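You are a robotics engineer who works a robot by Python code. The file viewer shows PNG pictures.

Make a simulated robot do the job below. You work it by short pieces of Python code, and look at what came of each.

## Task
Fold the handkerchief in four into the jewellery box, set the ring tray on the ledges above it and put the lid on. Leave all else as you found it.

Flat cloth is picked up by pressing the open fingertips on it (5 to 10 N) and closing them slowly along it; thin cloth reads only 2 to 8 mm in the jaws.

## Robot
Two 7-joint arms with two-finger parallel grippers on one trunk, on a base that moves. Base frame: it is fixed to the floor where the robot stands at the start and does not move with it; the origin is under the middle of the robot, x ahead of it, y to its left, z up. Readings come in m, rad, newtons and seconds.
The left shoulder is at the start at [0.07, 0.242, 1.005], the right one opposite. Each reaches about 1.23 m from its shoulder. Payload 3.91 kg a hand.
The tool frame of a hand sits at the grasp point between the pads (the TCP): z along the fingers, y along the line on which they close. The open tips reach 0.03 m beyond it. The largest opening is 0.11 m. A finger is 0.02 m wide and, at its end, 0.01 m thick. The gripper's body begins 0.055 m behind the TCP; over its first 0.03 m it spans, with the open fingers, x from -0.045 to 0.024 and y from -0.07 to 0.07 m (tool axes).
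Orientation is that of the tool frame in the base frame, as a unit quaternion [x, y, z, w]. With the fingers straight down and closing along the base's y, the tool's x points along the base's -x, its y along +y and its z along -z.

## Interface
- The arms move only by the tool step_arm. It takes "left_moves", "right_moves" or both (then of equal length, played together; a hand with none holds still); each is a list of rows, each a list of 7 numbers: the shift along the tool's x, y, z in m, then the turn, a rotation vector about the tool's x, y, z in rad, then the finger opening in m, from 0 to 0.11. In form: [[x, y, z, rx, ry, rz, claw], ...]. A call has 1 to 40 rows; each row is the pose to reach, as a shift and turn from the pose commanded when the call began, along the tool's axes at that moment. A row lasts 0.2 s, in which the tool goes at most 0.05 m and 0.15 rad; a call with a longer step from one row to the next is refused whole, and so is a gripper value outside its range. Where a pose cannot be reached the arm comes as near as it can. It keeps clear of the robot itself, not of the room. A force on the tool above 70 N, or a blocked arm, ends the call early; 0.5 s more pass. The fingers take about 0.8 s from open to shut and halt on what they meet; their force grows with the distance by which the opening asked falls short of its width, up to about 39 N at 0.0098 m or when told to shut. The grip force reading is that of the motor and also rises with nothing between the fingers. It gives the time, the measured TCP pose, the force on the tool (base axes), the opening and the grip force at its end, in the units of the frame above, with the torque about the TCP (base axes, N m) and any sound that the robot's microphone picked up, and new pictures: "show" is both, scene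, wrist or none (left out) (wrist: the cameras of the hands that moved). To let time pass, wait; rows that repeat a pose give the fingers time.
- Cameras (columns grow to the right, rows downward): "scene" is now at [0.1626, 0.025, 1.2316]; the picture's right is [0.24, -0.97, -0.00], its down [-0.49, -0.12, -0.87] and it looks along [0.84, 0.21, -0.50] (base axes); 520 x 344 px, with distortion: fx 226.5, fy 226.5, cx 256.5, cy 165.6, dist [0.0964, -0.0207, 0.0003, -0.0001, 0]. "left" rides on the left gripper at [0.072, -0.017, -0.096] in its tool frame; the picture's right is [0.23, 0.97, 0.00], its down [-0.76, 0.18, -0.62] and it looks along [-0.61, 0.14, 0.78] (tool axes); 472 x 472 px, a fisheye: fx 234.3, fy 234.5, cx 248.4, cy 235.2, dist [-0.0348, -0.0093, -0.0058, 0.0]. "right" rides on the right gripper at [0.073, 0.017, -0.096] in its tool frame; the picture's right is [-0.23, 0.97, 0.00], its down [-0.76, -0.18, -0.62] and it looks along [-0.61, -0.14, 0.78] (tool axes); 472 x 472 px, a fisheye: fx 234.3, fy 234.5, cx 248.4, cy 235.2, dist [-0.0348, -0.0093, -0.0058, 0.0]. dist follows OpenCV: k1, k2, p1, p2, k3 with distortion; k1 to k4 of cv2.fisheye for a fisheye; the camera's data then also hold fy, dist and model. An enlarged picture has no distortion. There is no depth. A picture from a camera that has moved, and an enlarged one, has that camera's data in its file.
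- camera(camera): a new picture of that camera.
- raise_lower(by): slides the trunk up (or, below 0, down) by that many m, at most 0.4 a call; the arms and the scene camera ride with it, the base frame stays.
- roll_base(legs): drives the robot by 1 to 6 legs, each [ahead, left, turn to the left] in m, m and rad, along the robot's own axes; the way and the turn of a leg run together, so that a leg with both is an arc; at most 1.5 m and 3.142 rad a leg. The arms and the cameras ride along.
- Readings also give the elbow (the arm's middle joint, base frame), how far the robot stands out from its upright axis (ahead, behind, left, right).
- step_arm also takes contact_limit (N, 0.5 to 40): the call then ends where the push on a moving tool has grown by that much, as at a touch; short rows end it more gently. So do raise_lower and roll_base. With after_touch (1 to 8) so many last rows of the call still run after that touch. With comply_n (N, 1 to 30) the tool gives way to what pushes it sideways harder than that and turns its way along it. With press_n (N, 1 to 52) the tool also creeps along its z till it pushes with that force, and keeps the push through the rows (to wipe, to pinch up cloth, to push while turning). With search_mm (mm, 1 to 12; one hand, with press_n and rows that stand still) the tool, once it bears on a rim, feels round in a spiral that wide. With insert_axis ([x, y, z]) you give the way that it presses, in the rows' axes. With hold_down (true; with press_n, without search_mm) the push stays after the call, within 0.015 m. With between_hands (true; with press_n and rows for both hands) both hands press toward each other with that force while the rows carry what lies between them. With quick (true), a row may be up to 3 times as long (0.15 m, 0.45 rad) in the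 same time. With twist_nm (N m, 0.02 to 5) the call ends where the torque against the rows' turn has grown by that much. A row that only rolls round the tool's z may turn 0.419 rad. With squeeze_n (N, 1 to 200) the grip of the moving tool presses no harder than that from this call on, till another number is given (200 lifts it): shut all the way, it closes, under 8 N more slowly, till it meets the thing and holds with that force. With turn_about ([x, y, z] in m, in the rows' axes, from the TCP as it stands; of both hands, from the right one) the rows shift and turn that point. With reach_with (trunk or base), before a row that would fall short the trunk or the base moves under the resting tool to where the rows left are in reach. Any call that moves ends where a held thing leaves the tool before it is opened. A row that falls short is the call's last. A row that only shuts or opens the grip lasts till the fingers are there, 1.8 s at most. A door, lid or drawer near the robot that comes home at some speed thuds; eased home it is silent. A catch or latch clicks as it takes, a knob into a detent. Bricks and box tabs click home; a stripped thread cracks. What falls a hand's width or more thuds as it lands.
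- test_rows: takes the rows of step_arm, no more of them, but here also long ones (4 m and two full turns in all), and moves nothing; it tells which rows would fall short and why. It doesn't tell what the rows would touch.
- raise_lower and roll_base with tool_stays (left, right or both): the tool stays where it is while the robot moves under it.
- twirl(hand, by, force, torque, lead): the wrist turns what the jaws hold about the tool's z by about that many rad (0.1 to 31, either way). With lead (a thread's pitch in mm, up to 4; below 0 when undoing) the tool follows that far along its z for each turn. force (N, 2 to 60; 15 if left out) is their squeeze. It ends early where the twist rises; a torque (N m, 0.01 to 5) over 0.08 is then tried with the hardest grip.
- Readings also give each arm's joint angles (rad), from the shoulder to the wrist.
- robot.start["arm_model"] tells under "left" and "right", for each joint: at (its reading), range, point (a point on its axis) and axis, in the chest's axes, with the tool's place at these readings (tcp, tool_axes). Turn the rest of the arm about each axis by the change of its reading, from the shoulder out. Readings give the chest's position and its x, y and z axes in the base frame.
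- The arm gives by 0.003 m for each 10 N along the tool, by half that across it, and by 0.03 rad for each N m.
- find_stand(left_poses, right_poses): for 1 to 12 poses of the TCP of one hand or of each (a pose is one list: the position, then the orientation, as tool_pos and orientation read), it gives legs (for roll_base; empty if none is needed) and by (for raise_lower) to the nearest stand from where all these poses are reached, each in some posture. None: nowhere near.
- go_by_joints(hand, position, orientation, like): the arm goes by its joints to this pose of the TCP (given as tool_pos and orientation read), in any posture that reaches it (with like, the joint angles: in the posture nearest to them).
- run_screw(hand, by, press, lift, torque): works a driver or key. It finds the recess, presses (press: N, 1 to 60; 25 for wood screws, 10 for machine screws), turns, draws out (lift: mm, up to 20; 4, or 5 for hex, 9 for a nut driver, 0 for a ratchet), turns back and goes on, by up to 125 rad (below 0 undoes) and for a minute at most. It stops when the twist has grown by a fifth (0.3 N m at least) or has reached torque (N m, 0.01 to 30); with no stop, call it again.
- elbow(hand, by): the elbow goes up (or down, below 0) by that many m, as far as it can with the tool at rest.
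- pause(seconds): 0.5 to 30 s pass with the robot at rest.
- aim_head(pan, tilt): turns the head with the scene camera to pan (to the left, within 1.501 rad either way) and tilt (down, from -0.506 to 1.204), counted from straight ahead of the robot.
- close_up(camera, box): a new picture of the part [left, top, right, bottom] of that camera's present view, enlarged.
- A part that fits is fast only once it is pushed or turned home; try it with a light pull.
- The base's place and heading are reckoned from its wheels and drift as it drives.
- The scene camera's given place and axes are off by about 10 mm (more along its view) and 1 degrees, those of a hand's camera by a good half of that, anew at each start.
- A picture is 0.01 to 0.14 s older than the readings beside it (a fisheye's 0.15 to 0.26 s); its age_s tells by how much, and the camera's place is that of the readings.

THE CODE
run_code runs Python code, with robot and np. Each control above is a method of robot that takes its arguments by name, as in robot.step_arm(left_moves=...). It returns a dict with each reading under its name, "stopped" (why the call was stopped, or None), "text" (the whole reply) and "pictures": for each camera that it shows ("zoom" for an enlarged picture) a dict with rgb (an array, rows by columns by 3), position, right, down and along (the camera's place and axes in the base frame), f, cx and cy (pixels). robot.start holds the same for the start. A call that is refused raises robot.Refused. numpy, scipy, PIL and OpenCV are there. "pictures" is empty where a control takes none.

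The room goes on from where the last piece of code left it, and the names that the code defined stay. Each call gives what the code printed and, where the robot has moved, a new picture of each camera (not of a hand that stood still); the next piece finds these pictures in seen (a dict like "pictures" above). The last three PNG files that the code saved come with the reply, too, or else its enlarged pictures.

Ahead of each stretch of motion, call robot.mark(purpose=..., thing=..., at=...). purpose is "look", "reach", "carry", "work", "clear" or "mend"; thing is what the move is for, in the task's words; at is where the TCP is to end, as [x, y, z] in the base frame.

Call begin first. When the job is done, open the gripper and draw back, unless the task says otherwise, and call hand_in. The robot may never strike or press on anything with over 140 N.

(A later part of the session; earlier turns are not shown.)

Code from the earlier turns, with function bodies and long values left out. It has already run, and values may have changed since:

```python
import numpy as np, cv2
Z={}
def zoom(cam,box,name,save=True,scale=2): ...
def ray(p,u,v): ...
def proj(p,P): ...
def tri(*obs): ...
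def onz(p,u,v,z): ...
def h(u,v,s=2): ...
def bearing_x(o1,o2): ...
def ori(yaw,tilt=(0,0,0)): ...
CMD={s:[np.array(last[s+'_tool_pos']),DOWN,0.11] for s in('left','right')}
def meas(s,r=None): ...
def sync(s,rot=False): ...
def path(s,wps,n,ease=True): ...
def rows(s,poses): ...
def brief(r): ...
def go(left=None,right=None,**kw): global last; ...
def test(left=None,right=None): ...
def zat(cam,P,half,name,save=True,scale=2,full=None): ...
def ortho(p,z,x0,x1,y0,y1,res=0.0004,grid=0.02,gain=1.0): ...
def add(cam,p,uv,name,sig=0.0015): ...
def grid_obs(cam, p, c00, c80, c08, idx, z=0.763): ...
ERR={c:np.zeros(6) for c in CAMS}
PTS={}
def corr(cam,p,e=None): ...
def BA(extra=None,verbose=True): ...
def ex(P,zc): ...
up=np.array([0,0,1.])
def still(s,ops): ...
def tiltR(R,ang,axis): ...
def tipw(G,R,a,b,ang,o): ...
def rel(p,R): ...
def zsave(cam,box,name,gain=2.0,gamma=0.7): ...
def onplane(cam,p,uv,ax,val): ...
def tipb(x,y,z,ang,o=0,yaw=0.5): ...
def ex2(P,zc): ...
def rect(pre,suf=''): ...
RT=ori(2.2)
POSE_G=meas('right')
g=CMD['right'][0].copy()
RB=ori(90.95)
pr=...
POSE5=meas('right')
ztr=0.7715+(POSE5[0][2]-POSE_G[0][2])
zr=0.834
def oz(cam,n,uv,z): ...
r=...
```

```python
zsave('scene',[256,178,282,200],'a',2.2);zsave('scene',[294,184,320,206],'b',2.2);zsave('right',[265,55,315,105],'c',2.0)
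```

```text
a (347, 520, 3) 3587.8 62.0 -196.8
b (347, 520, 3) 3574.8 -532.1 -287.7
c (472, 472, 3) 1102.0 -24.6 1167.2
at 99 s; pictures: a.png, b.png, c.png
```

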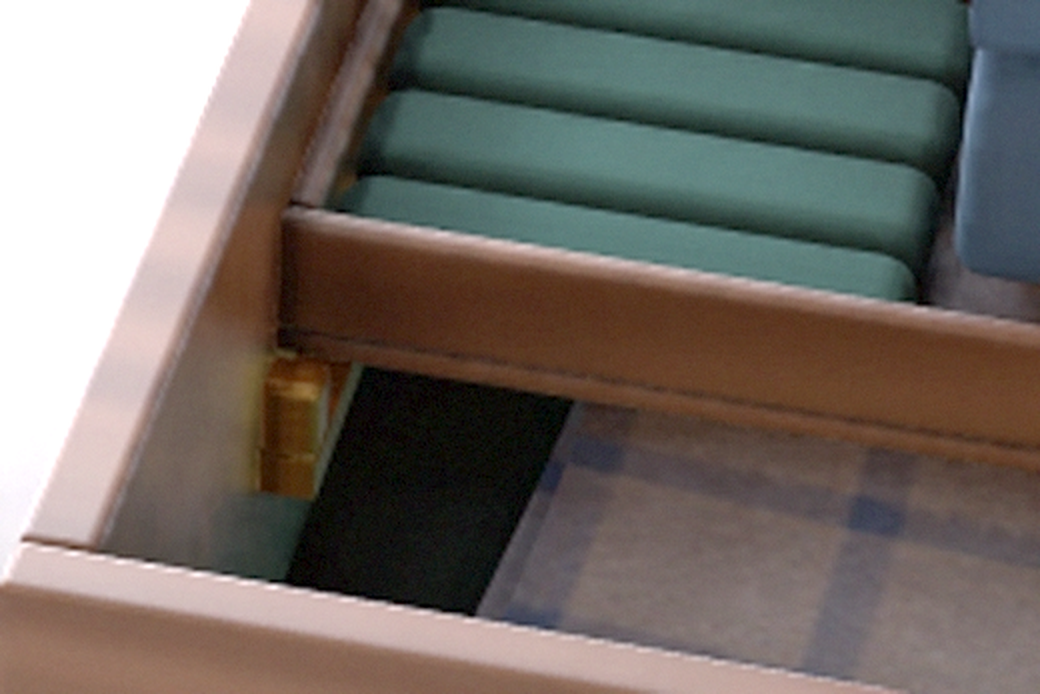

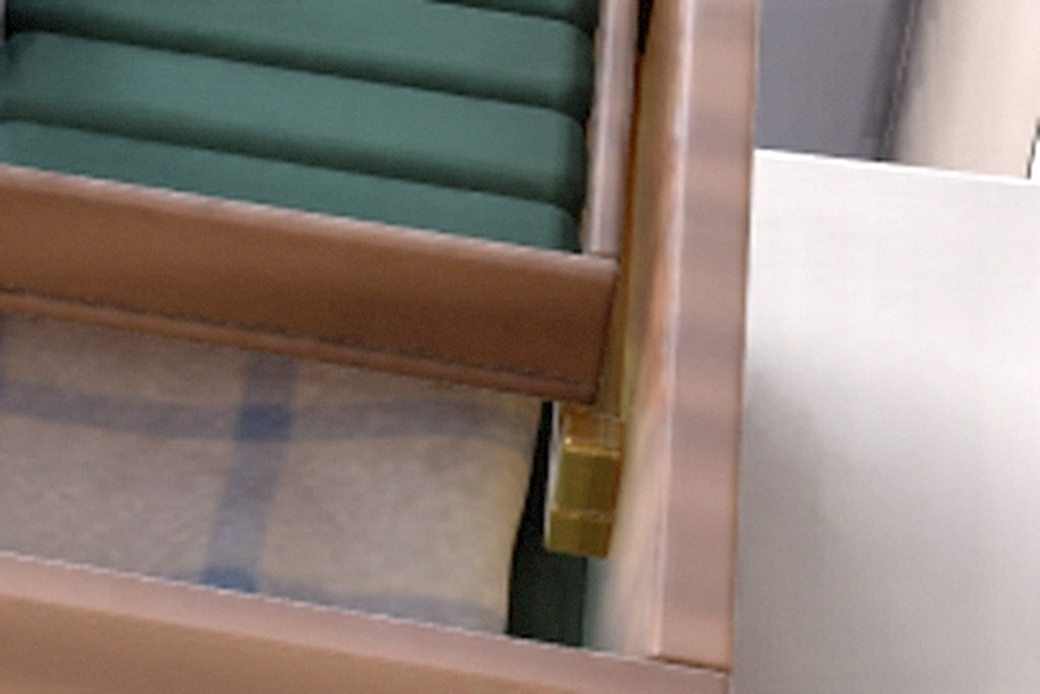

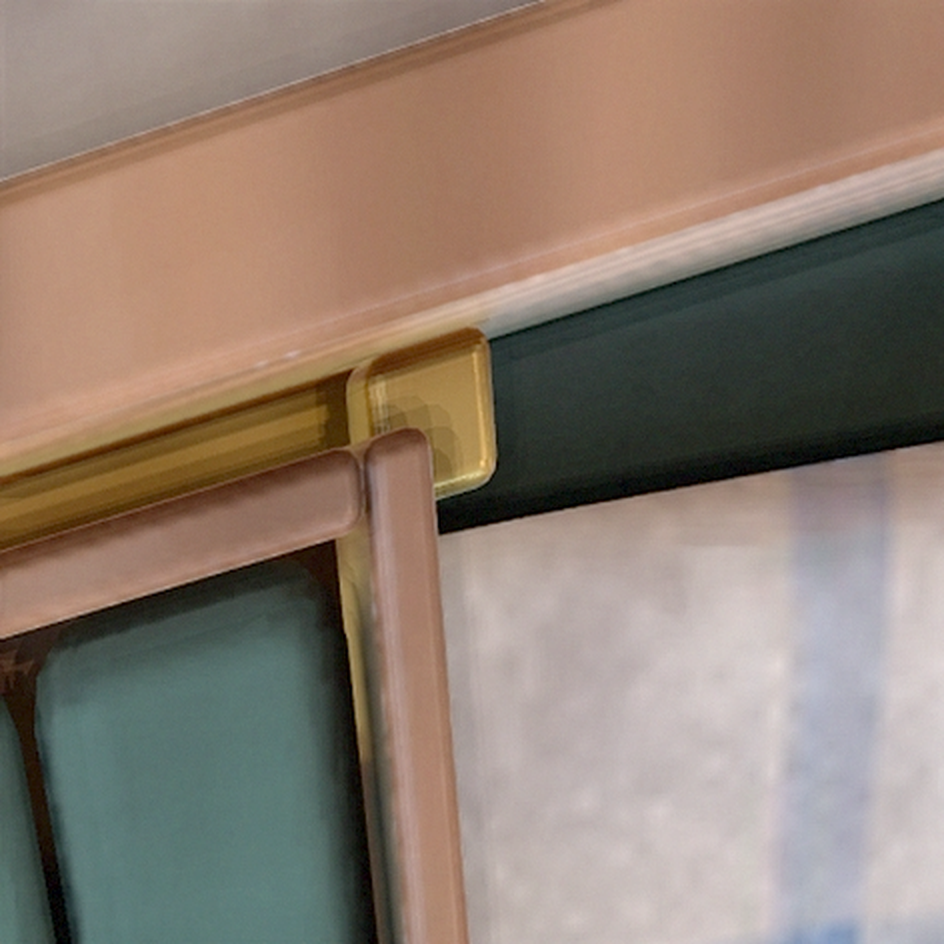

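```python
p6=meas('right')[0];ztr=0.7745+(p6[2]-POSE_G[0][2]);print(ztr, corr('right',Z['c'])['position'])
for z in(0.800,0.803): print('stop far',oz('right','c',(358,400),z),'stop near',oz('right','c',(491,380),z),'stop inner',oz('right','c',(470,490),z))
print('tray near',oz('right','c',(430,450),ztr),'tray end',oz('right','c',(400,430),ztr),'tray far',oz('right','r6',(293,427),ztr))
print('box FRi',oz('right','r6',(233,427),0.835),'FRo',oz('right','r6',(173,392),0.835))
print(tri((corr('scene',Z['b']),*h(595,412)),(corr('right',Z['c']),*h(362,425)),(corr('left',Z['l6']),*h(330,393))))
print(tri((corr('scene',Z['b']),*h(619,264)),(corr('right',Z['c']),*h(429,428)),(corr('left',Z['l6']),*h(286,417))))
for x in(0.738,): print('tray bottom R',onplane('scene',Z['b'],h(596,403),0,x),'top',onplane('scene',Z['b'],h(619,264),0,x),'L',onplane('scene',Z['a'],h(277,348),0,x))
print('ledge top R',onplane('scene',Z['b'],h(580,510),0,0.732),'stop top',onplane('scene',Z['b'],h(590,447),0,0.732),'L',onplane('scene',Z['a'],h(290,456),0,0.731),onplane('scene',Z['a'],h(290,394),0,0.731))
```

```text
0.8171999999999999 [0.7604 0.0116 0.9416]
stop far [0.74   0.0101 0.8   ] stop near [0.7337 0.0108 0.8   ] stop inner [0.735  0.0147 0.8   ]
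stop far [0.7404 0.0102 0.803 ] stop near [0.7342 0.0108 0.803 ] stop inner [0.7355 0.0146 0.803 ]
tray near [0.7396 0.0126 0.8172] tray end [0.7408 0.0117 0.8172] tray far [0.8086 0.0124 0.8172]
box FRi [0.8121 0.01   0.835 ] FRo [0.8193 0.0033 0.835 ]
(array([0.7392, 0.0107, 0.8012]), [0.0004, 0.001, 0.0011])
(array([0.7399, 0.0116, 0.8174]), [0.0007, 0.0004, 0.0005])
tray bottom R [0.738  0.0111 0.8028] top [0.738  0.0111 0.8191] L [0.738  0.1584 0.8016]
ledge top R [0.732  0.0112 0.7945] stop top [0.732  0.0112 0.802 ] L [0.731  0.1551 0.794 ] [0.731  0.1553 0.8015]
at 99 s; pictures: none, as the robot has not moved
```

```python
sync('right');c=CMD['right'][0].copy();d=np.array([0.0018,-0.0014,0])
robot.mark(purpose='carry',thing='ring tray',at=(c+d-up*0.0075).tolist())
ps=[(c+d*0.6+up*0.0003,RB,0),(c+d,RB,0)]+[(c+d-up*k*0.0015,RB,0) for k in range(1,9)]
r=go(right=ps,contact_limit=4,show='both')
print(r['right_moment'])
zsave('scene',[250,165,325,215],'a',1.6);zsave('right',[150,50,330,200],'b',2.0);zsave('right',[265,55,315,105],'c',2.0)
```

```text
t 101.6 stopped stopped in row 10 (right hand): the force on the tool changed by as much as was asked; the commanded pose now lies on the row's line, as far along as the tool got
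left [0.6916 0.2774 0.9299] err [ 0.0013  0.0003 -0.0002] rot [0.002 0.002 0.   ] F [-0.3, -0.2, -0.2] open 0.0597 gf 0.0 q [1.824, 0.995, -1.639, 2.005, 1.749, -1.646, 1.011]
right [0.775  0.0823 0.8346] err [0. 0. 0.] rot [ 0.0028  0.     -0.0024] F [0.7, -0.8, -0.1] open 0.0126 gf 27.1 q [1.491, 0.335, -1.415, 1.635, 1.496, -1.698, -0.298]
[-0.02, 0.01, -0.01]
a (347, 520, 3) 1576.1 46.1 4.3
b (472, 472, 3) 414.9 262.6 514.2
c (472, 472, 3) 1102.0 -24.6 1167.2
at 102 s; pictures: scene, right, a.png, b.png, c.png
```

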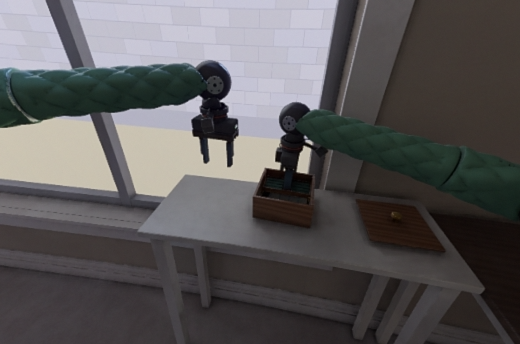

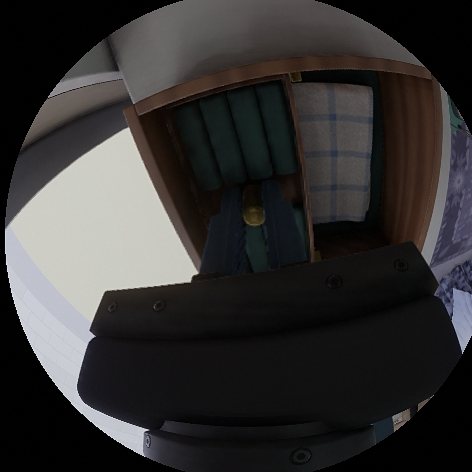

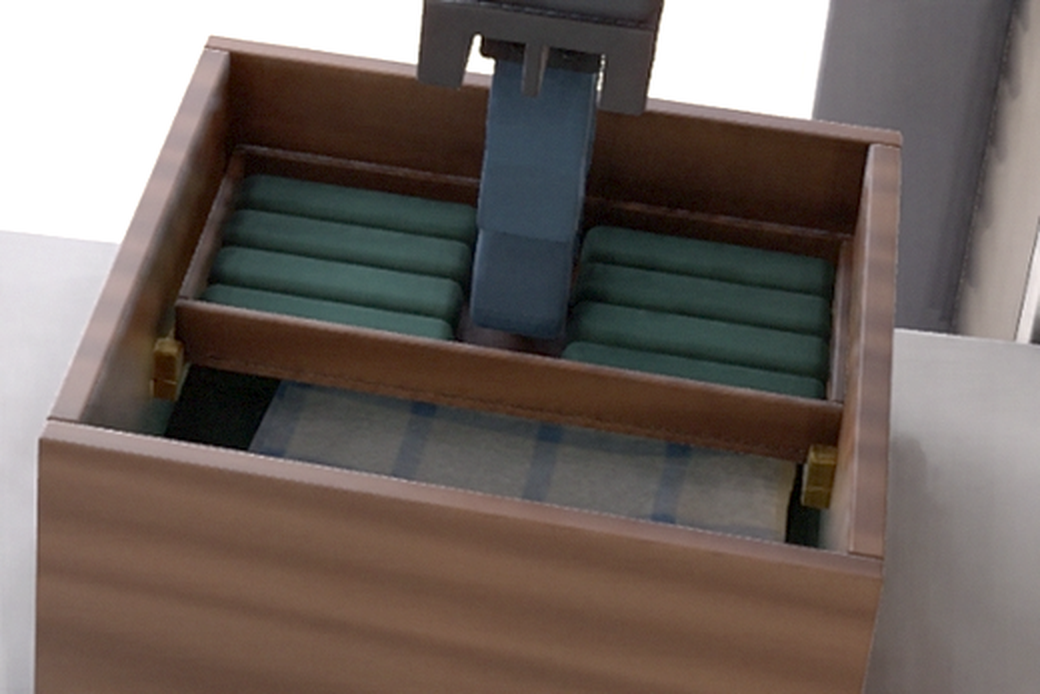

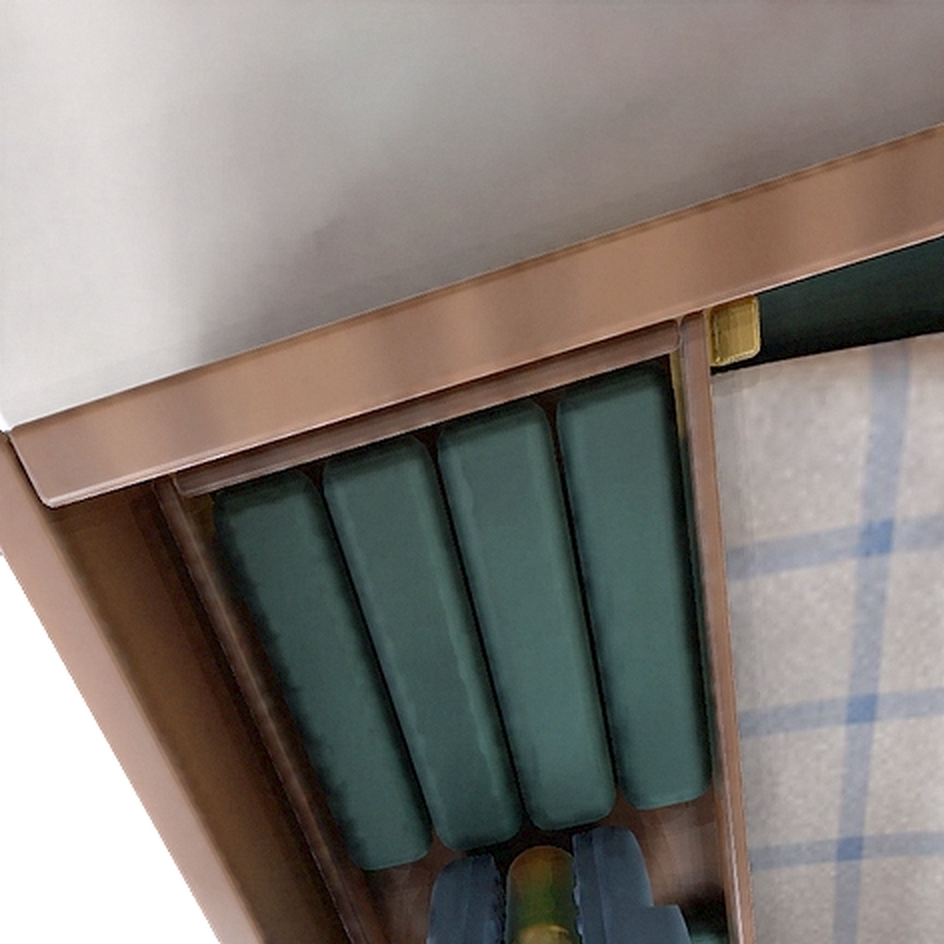

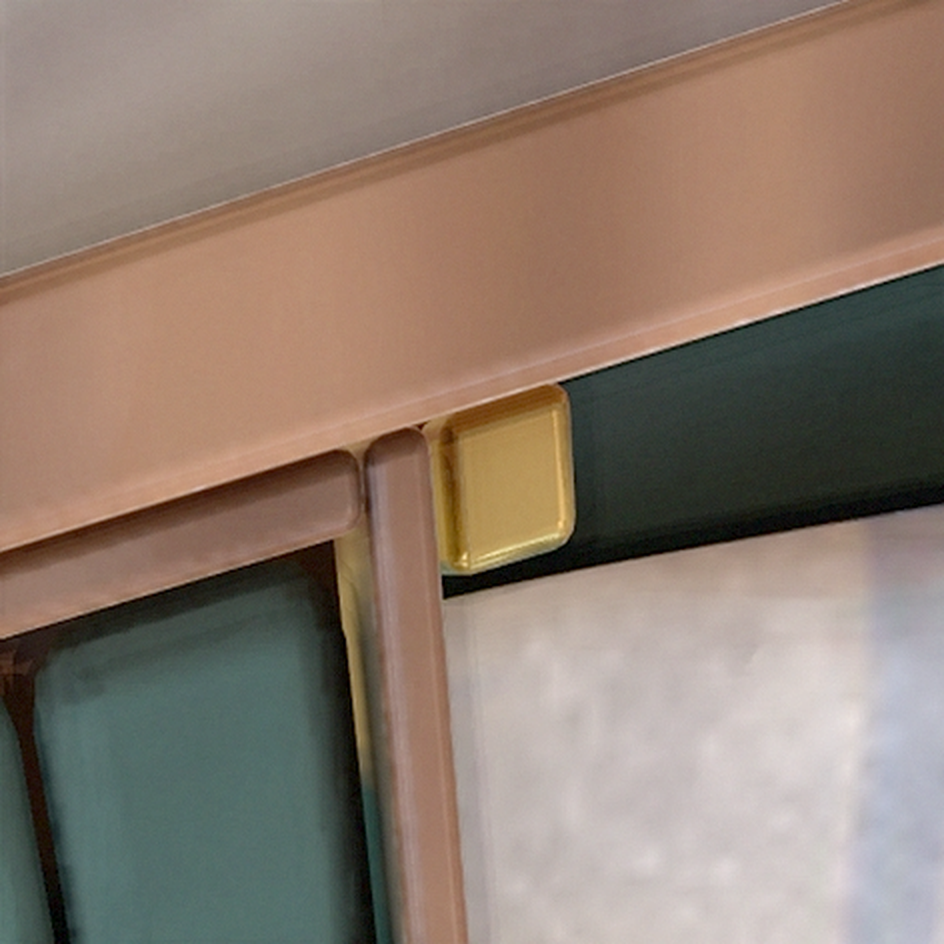

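```python
sync('right');c=CMD['right'][0].copy()
robot.mark(purpose='clear',thing='ring tray',at=(c+up*0.055).tolist())
r=go(right=[(c,RB,0.026)])
RK=ori(95)
robot.mark(purpose='reach',thing='lid',at=[0.7425,-0.220,0.803])
pr=path('right',[(c+up*0.035,RB,0.026),((0.77,0.055,0.895),RB,0.03),((0.75,-0.15,0.885),ori(94),0.045),((0.7425,-0.220,0.842),RK,0.045)],20)
r=go(right=pr,show='both')
POSE7=meas('right')
zsave('right',[120,50,370,280],'r7',1.3);zsave('scene',[345,175,450,260],'s7',1.3);zsave('scene',[250,165,325,230],'s7b',1.5)
```

```text
t 102.1 stopped None
left [0.6915 0.2775 0.9299] err [ 0.0012  0.0004 -0.0002] rot [0.002 0.002 0.   ] F [0.0, -0.2, 0.3] open 0.0597 gf 0.0 q [1.824, 0.995, -1.639, 2.005, 1.749, -1.646, 1.011]
right [0.7756 0.0828 0.834 ] err [ 0.0006  0.0005 -0.0006] rot [ 0.0028  0.     -0.0024] F [-0.5, 0.2, 0.2] open 0.0258 gf 0.0 q [1.491, 0.333, -1.415, 1.634, 1.496, -1.698, -0.298]
t 106.5 stopped None
left [0.6918 0.2763 0.9307] err [ 0.0015 -0.0008  0.0006] rot [0.002 0.002 0.   ] F [-0.5, 0.4, -0.5] open 0.0597 gf 0.1 q [1.827, 0.997, -1.642, 2.002, 1.751, -1.644, 1.007]
right [ 0.7408 -0.2214  0.8419] err [-0.0017 -0.0014 -0.0001] rot [ 0.0042  0.0016 -0.001 ] F [0.2, -0.2, -0.5] open 0.0449 gf 0.1 q [1.445, 0.859, -1.346, 1.908, 1.531, -1.714, -0.62]
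r7 (472, 472, 3) 268.3 245.5 383.3
s7 (347, 520, 3) 946.0 -303.1 -37.0
s7b (347, 520, 3) 1216.5 94.9 3.4
at 107 s; pictures: scene, right, r7.png, s7.png, s7b.png
```

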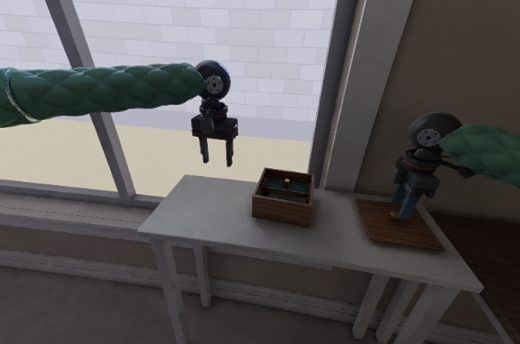

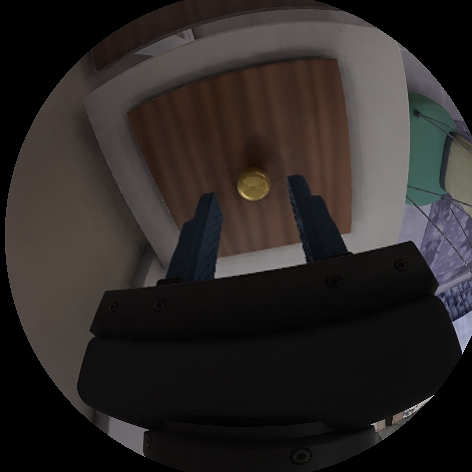

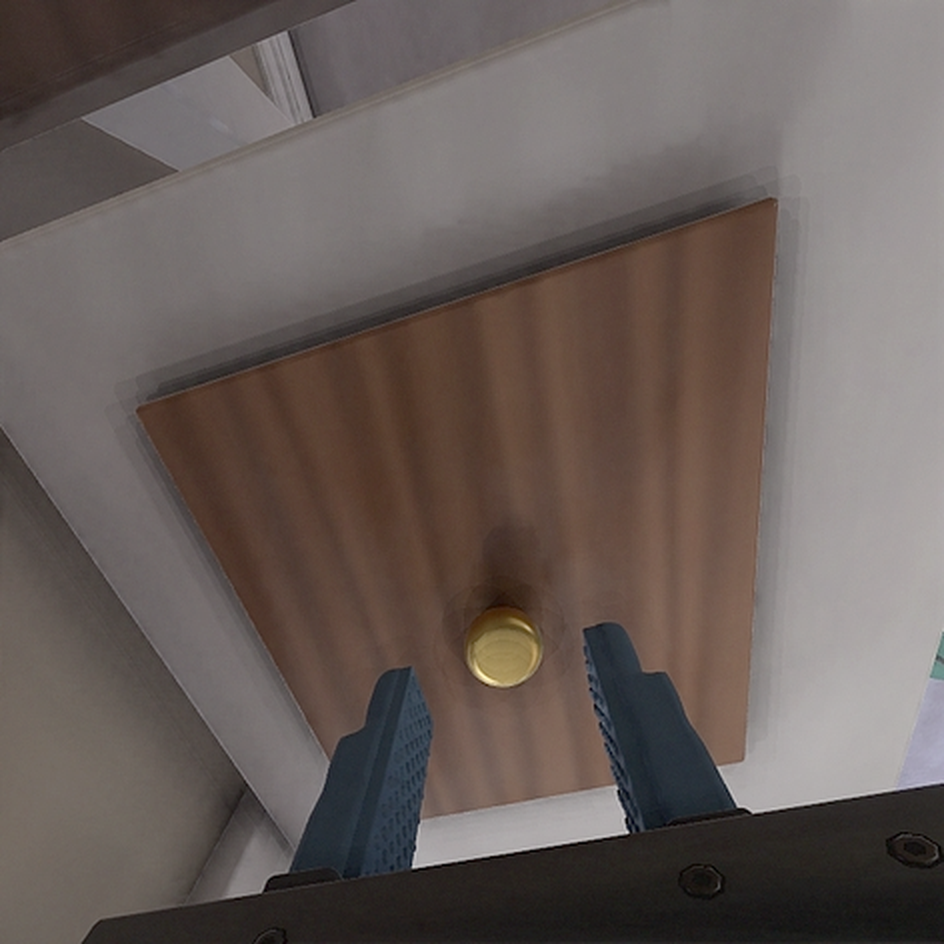

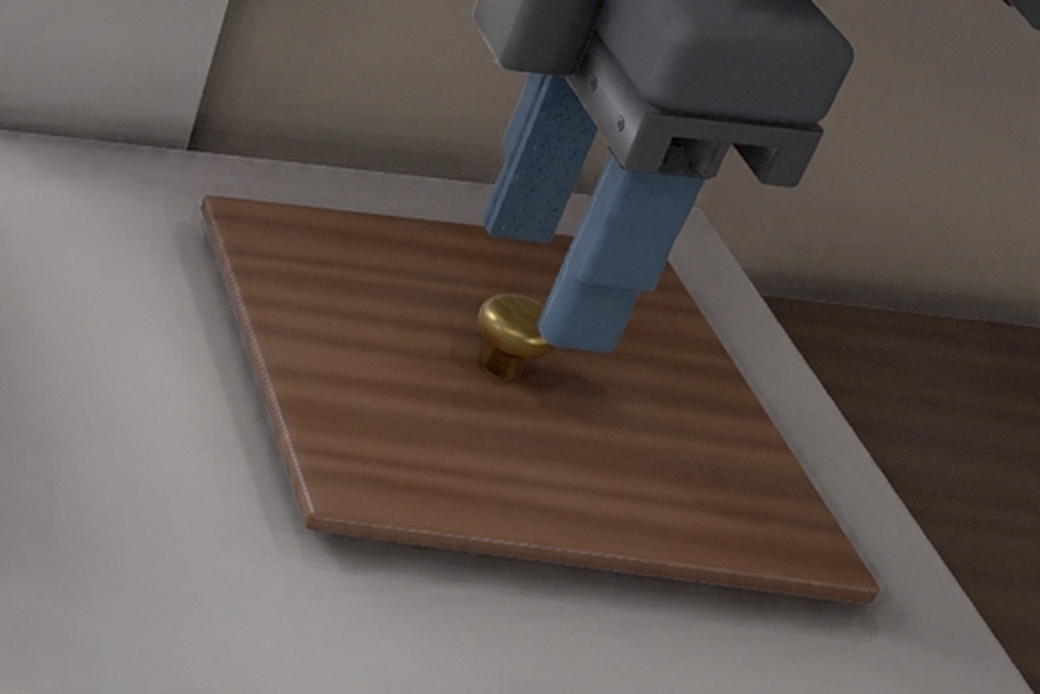

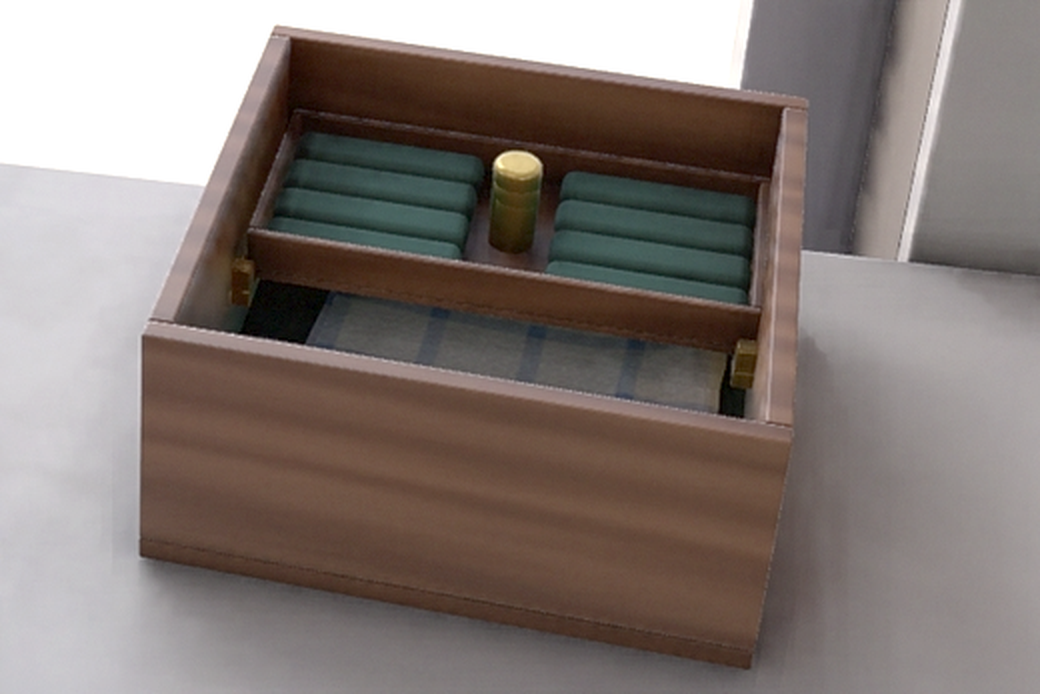

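```python
for n,uv in dict(lNR=(777,198),lFR=(136,409),lNL=(745,761),knob=(504,655)).items(): add('right',Z['r7'],h(*uv),n,0.002)
for n,uv in dict(lFL=(204,197),lNL=(310,515),lNR=(879,589),knob=(520,313)).items(): add('scene',Z['s7'],h(*uv),n,0.0015)
s=BA(ex2,verbose=False);print(ERR)
rect('l');rect('b','t');print({k:PTS[k] for k in('knob','lNL','lNR','lFR','lFL','bNLt','bFRt','post','tNL')})
for z in(0.767,0.769,0.771): print(z,[oz('right','r7',uv,z) for uv in[(777,198),(136,409),(745,761)]])
print(oz('right','r7',(504,655),0.793))
```

```text
{'scene': array([ 0.0004,  0.0058,  0.0143,  0.0028, -0.0027, -0.0187]), 'left': array([ 0.0035,  0.0034, -0.0074, -0.0142,  0.0036,  0.0111]), 'right': array([-0.0032,  0.0039, -0.0036, -0.0036, -0.0036,  0.0036])}
l [ 0.7419 -0.2201] 0.1645276791208497 0.16341707417306361 5.074713457029092 5.042924652844659
b [0.7362 0.0828] 0.16222292275787242 0.164458642204492 1.0113282896906461 0.804042404250442
{'knob': array([ 0.7413, -0.219 ,  0.7927]), 'lNL': array([ 0.6522, -0.1459,  0.7699]), 'lNR': array([ 0.6678, -0.3089,  0.77  ]), 'lFR': array([ 0.8304, -0.2941,  0.7698]), 'lFL': array([ 0.8173, -0.1315,  0.7698]), 'bNLt': array([0.6541, 0.164 , 0.8349]), 'bFRt': array([0.8186, 0.0025, 0.8351]), 'post': array([ 0.7007, -0.0829,  0.7886]), 'tNL': array([ 0.6271, -0.0513,  0.7728])}
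0.767 [array([ 0.6662, -0.3092,  0.767 ]), array([ 0.832 , -0.2939,  0.767 ]), array([ 0.6501, -0.1425,  0.767 ])]
0.769 [array([ 0.667 , -0.3091,  0.769 ]), array([ 0.8309, -0.2939,  0.769 ]), array([ 0.651 , -0.1443,  0.769 ])]
0.771 [array([ 0.6678, -0.3089,  0.771 ]), array([ 0.8298, -0.294 ,  0.771 ]), array([ 0.652, -0.146,  0.771])]
[ 0.7415 -0.219   0.793 ]
at 107 s; pictures: none, as the robot has not moved
```

```python
sync('right')
PK=np.array([0.7415,-0.2195,0.805])
robot.mark(purpose='reach',thing='lid',at=PK.tolist())
r=go(right=path('right',[(PK,RK,0.038)],5))
r=go(right=still('right',[0.0]),squeeze_n=35)
POSE_K=meas('right')
zsave('right',[90,30,390,280],'r8',1.3)
assert 0.016<r['right_opening']<0.03
sync('right');g=CMD['right'][0].copy()
RLid=ori(90.9)
robot.mark(purpose='carry',thing='lid',at=[0.7362,0.0828,0.893])
pr=path('right',[(g+up*0.04,RK,0),((0.739,-0.165,0.895),ori(94),0),((0.737,-0.02,0.908),ori(91.5),0),((0.7362,0.0828,0.894),RLid,0)],22)
r=go(right=pr,show='both')
POSE9=meas('right')
zsave('right',[90,30,390,280],'r9',1.3);zsave('scene',[240,150,335,230],'s9',1.4)
```

```text
t 108.0 stopped None
left [0.6919 0.2764 0.9306] err [ 0.0016 -0.0007  0.0005] rot [0.002 0.002 0.   ] F [-0.8, 0.2, 0.9] open 0.0597 gf 0.1 q [1.822, 0.997, -1.646, 2.004, 1.745, -1.639, 1.007]
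right [ 0.7423 -0.2177  0.805 ] err [0.0008 0.0018 0.    ] rot [ 0.0014  0.0015 -0.001 ] F [0.2, 0.7, 0.3] open 0.0376 gf 0.0 q [1.401, 0.855, -1.368, 1.906, 1.485, -1.672, -0.621]
t 108.9 stopped None
left [0.6918 0.2764 0.9306] err [ 0.0015 -0.0007  0.0005] rot [0.002 0.002 0.   ] F [-1.3, 0.6, -0.6] open 0.0597 gf 0.0 q [1.822, 0.997, -1.646, 2.004, 1.745, -1.639, 1.007]
right [ 0.7428 -0.2162  0.8048] err [ 0.0013  0.0033 -0.0002] rot [-0.0001  0.0028 -0.001 ] F [0.4, 0.0, 1.9] open 0.0226 gf 33.3 q [1.401, 0.853, -1.368, 1.906, 1.485, -1.674, -0.621]
r8 (472, 472, 3) 110.0 235.8 235.8
t 113.8 stopped None
left [0.6919 0.2768 0.9305] err [ 0.0016 -0.0003  0.0004] rot [0.002 0.002 0.   ] F [0.8, -0.1, 0.5] open 0.0597 gf 0.0 q [1.82, 0.995, -1.634, 2.005, 1.747, -1.648, 1.012]
right [0.7364 0.0817 0.8942] err [ 0.0002 -0.0011  0.0002] rot [ 0.0014  0.0014 -0.0044] F [-0.9, 0.7, -2.4] open 0.0226 gf 33.6 q [1.541, 0.349, -1.372, 1.719, 1.564, -1.758, -0.218]
r9 (472, 472, 3) 110.0 235.8 235.8
s9 (347, 520, 3) 987.6 126.6 68.0
at 114 s; pictures: scene, right, r8.png, r9.png, s9.png
```

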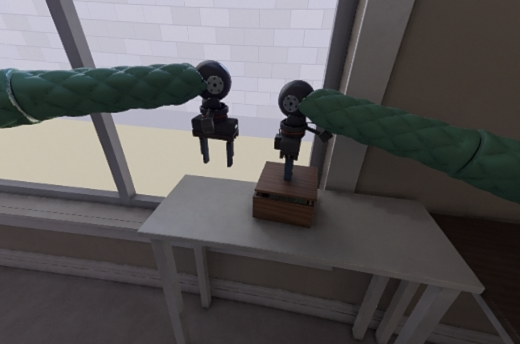

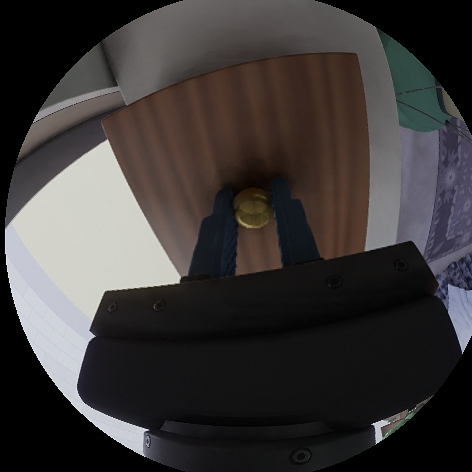

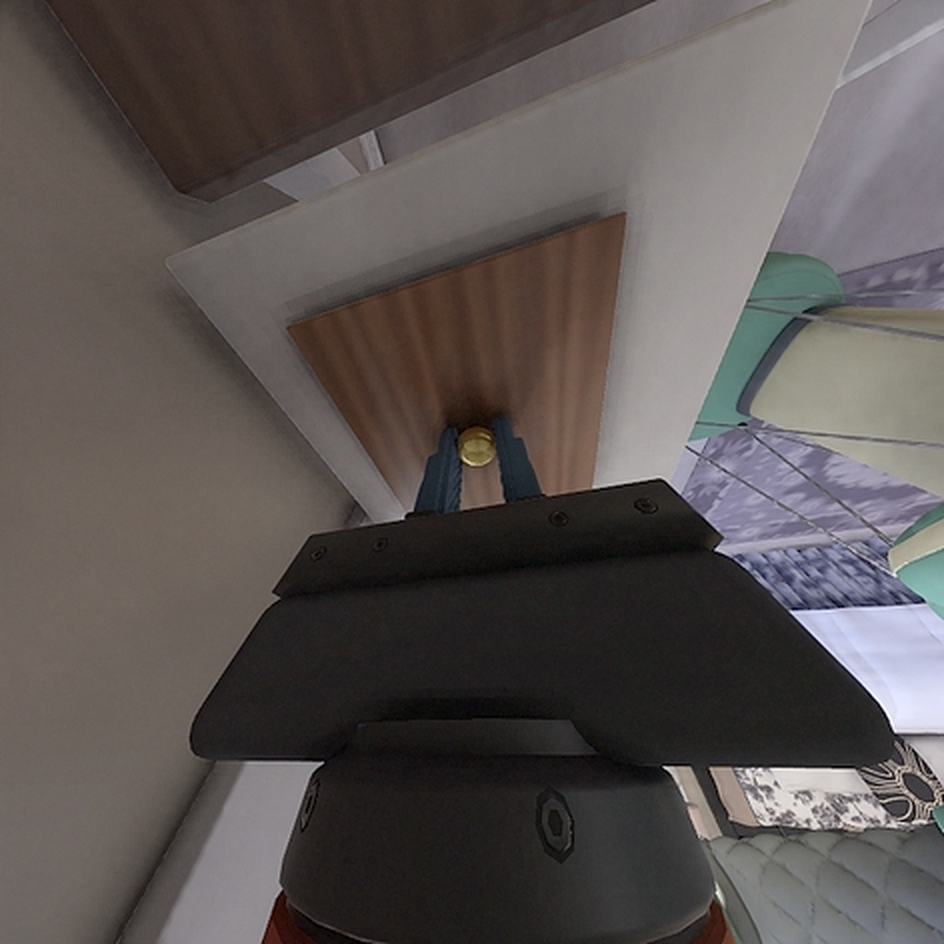

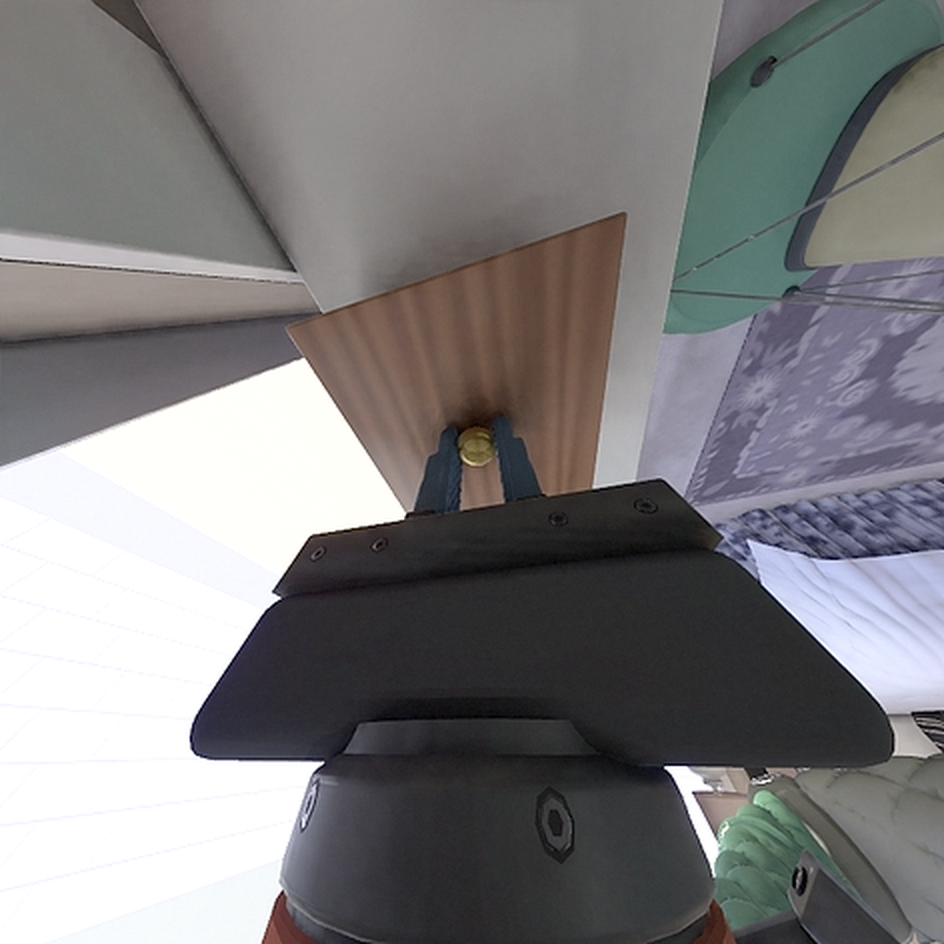

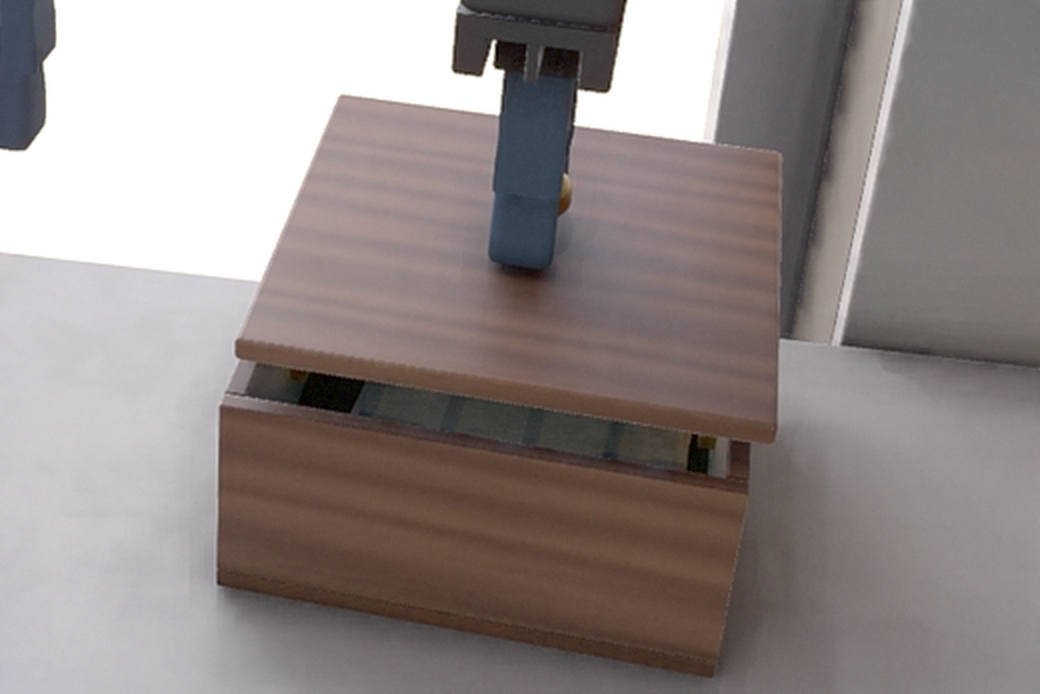

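```python
zl=0.770+POSE9[0][2]-POSE_K[0][2];print(zl)
for n,uv in dict(FL=(340,95),FR=(781,152),NR=(776,428),NL=(236,341)).items(): print('scene lid',n,oz('scene','s9',uv,zl))
for n,uv in dict(NL=(221,403),NR=(748,490)).items(): print('scene box',n,oz('scene','s9',uv,0.835))
print('right cam lid',oz('right','r9',(626,212),zl),oz('right','r9',(286,326),zl))
zsave('left',[20,85,175,250],'l9',1.3);zsave('scene',[246,184,276,216],'s9a',1.6);zsave('scene',[292,192,322,226],'s9b',1.6)
```

```text
0.8594000000000002
scene lid FL [0.8196 0.1622 0.8594]
scene lid FR [ 0.8227 -0.0015  0.8594]
scene lid NR [ 0.6572 -0.0052  0.8594]
scene lid NL [0.6553 0.1584 0.8594]
scene box NL [0.6545 0.1628 0.835 ]
scene box NR [ 0.6571 -0.0005  0.835 ]
right cam lid [ 0.6563 -0.0045  0.8594] [ 0.8217 -0.0015  0.8594]
l9 (472, 472, 3) 209.5 449.1 449.1
s9a (347, 520, 3) 2472.7 210.8 -200.8
s9b (347, 520, 3) 2332.5 -255.6 -269.7
at 114 s; pictures: l9.png, s9a.png, s9b.png
```

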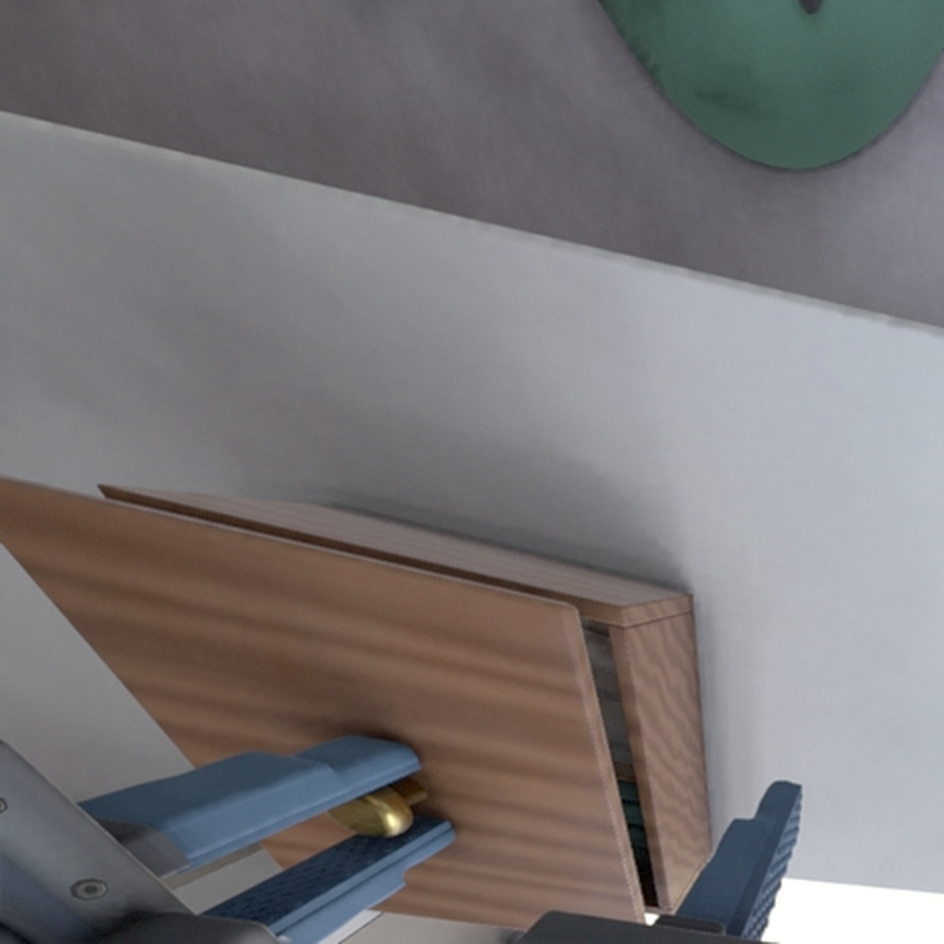

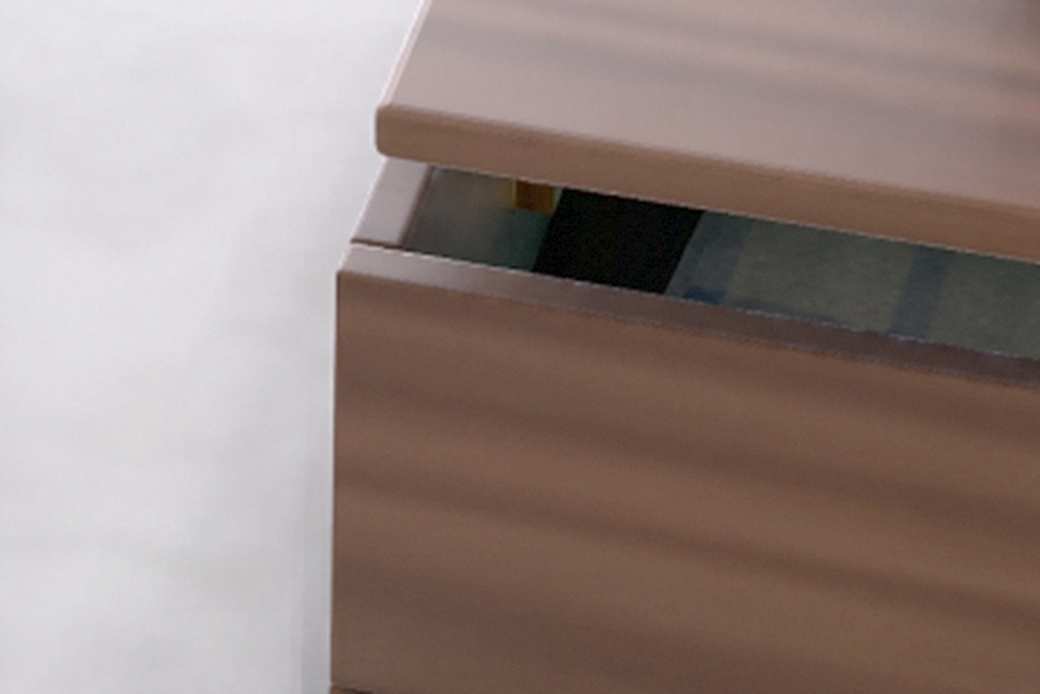

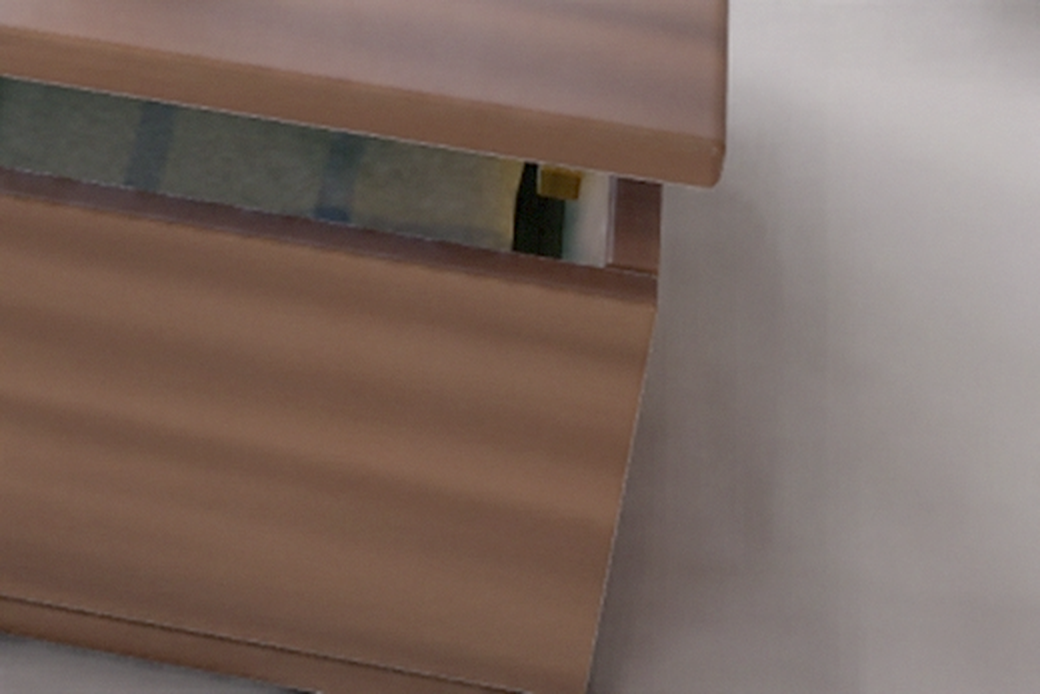

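```python
print('left cam lid NL',oz('left','l9',(571,604),zl),'edge',oz('left','l9',(0,476),zl),'box NL',oz('left','l9',(624,608),0.835),'NR',oz('left','l9',(98,485),0.835))
sync('right');c=CMD['right'][0].copy();d=np.array([-0.0006,0.0042,0])
robot.mark(purpose='carry',thing='lid',at=[float(c[0]+d[0]),float(c[1]+d[1]),0.876])
ps=[(c+d*0.5-up*0.002,RLid,0),(c+d-up*0.004,RLid,0)]+[(c+d-up*(0.004+k*0.002),RLid,0) for k in range(1,11)]
r=go(right=ps,contact_limit=6,show='both')
print(r['right_moment'],[l for l in r['text'].split('\n') if 'sound' in l or 'heard' in l])
zsave('left',[20,85,175,250],'l10',1.3);zsave('scene',[240,150,335,230],'s10',1.4)
```

```text
left cam lid NL [0.6525 0.1602 0.8594] edge [0.6555 0.0092 0.8594] box NL [0.6544 0.1653 0.835 ] NR [0.6565 0.0024 0.835 ]
t 116.7 stopped stopped in row 12 (right hand): the force on the tool changed by as much as was asked; the commanded pose now lies on the row's line, as far along as the tool got
left [0.6911 0.2769 0.9302] err [ 0.0008 -0.0002  0.0001] rot [0.002 0.002 0.   ] F [-0.2, 0.2, -0.3] open 0.0597 gf 0.1 q [1.82, 0.995, -1.634, 2.004, 1.747, -1.648, 1.011]
right [0.7355 0.0863 0.8766] err [0. 0. 0.] rot [ 0.0014  0.0014 -0.0044] F [1.9, 0.0, -1.4] open 0.0226 gf 33.4 q [1.522, 0.344, -1.382, 1.721, 1.541, -1.744, -0.215]
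[-0.04, -0.02, -0.04] []
l10 (472, 472, 3) 209.5 449.1 449.1
s10 (347, 520, 3) 987.6 126.6 68.0
at 117 s; pictures: scene, right, l10.png, s10.png
```

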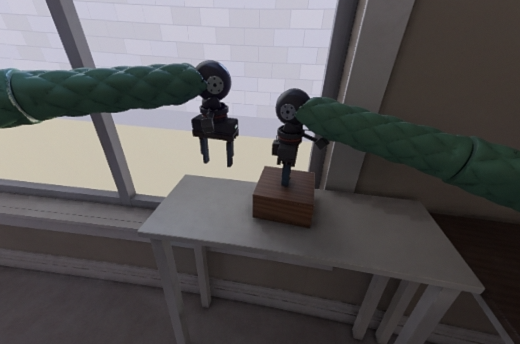

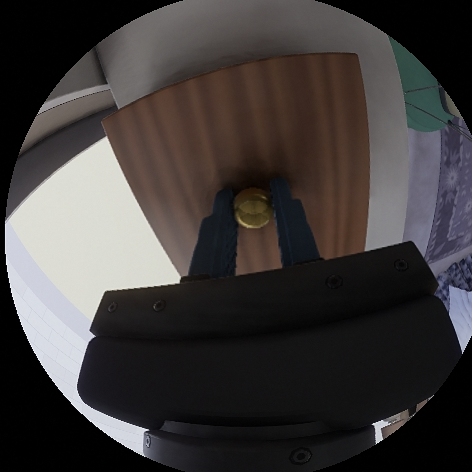

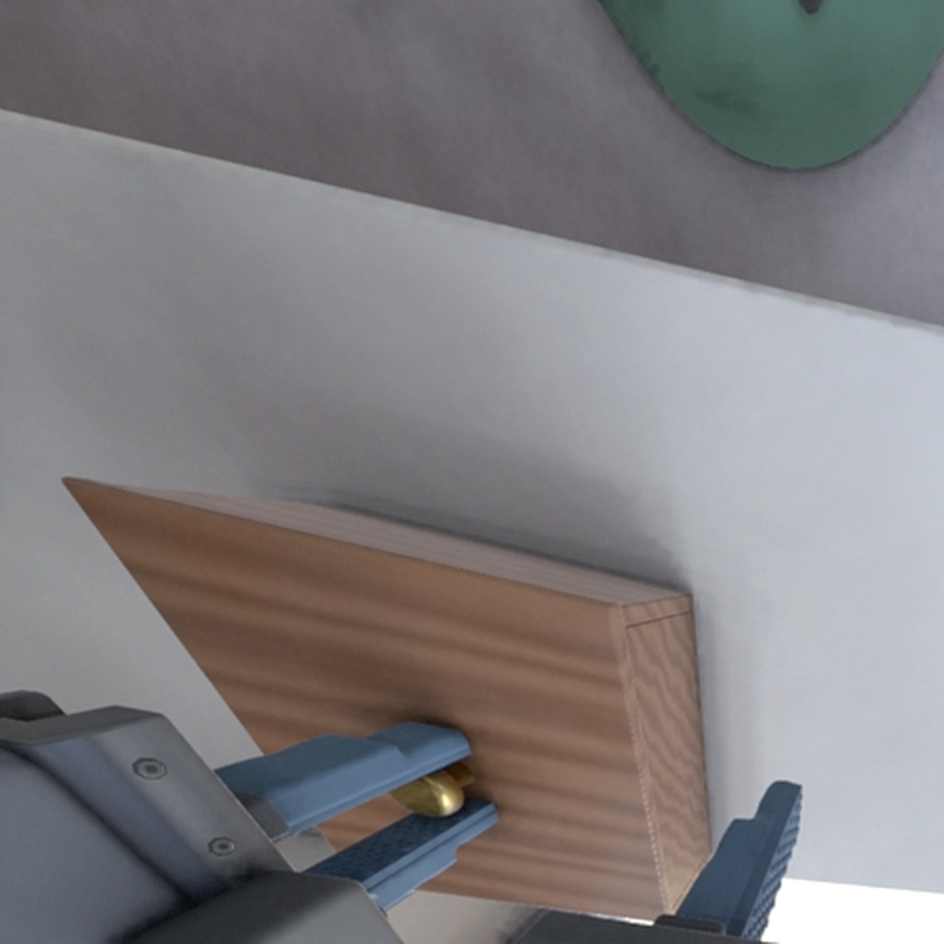

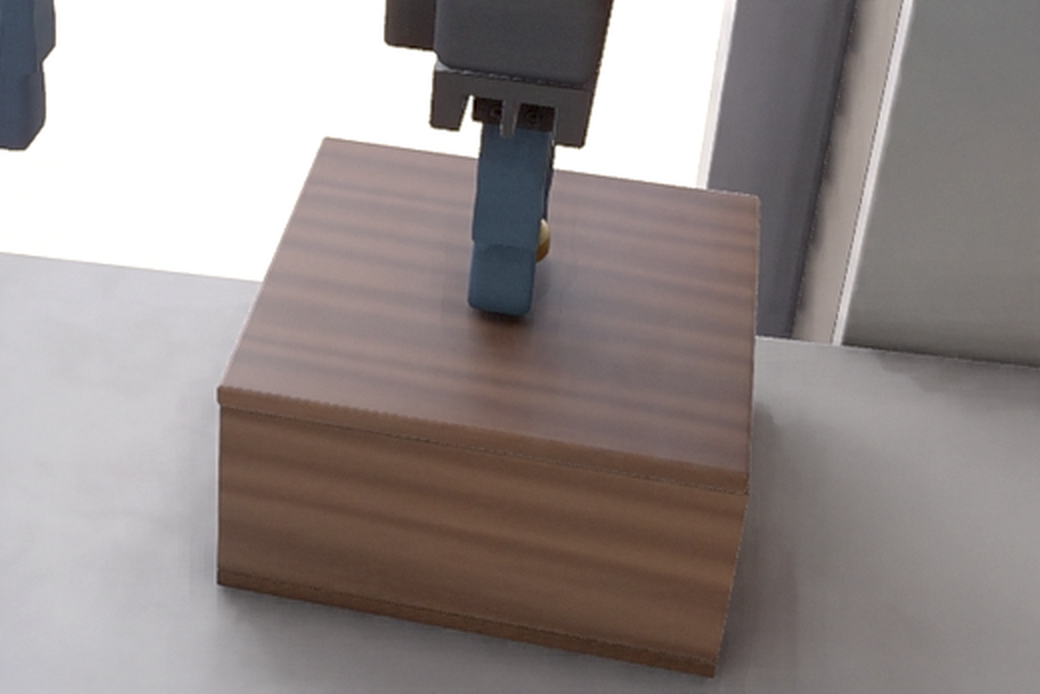

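```python
zsave('scene',[246,184,276,216],'a',1.6);zsave('scene',[292,192,322,226],'b',1.6);zsave('left',[105,170,165,250],'c',1.4)
```

```text
a (347, 520, 3) 2472.7 210.8 -200.8
b (347, 520, 3) 2332.5 -255.6 -269.7
c (472, 472, 3) 1144.5 875.7 386.9
at 117 s; pictures: a.png, b.png, c.png
```

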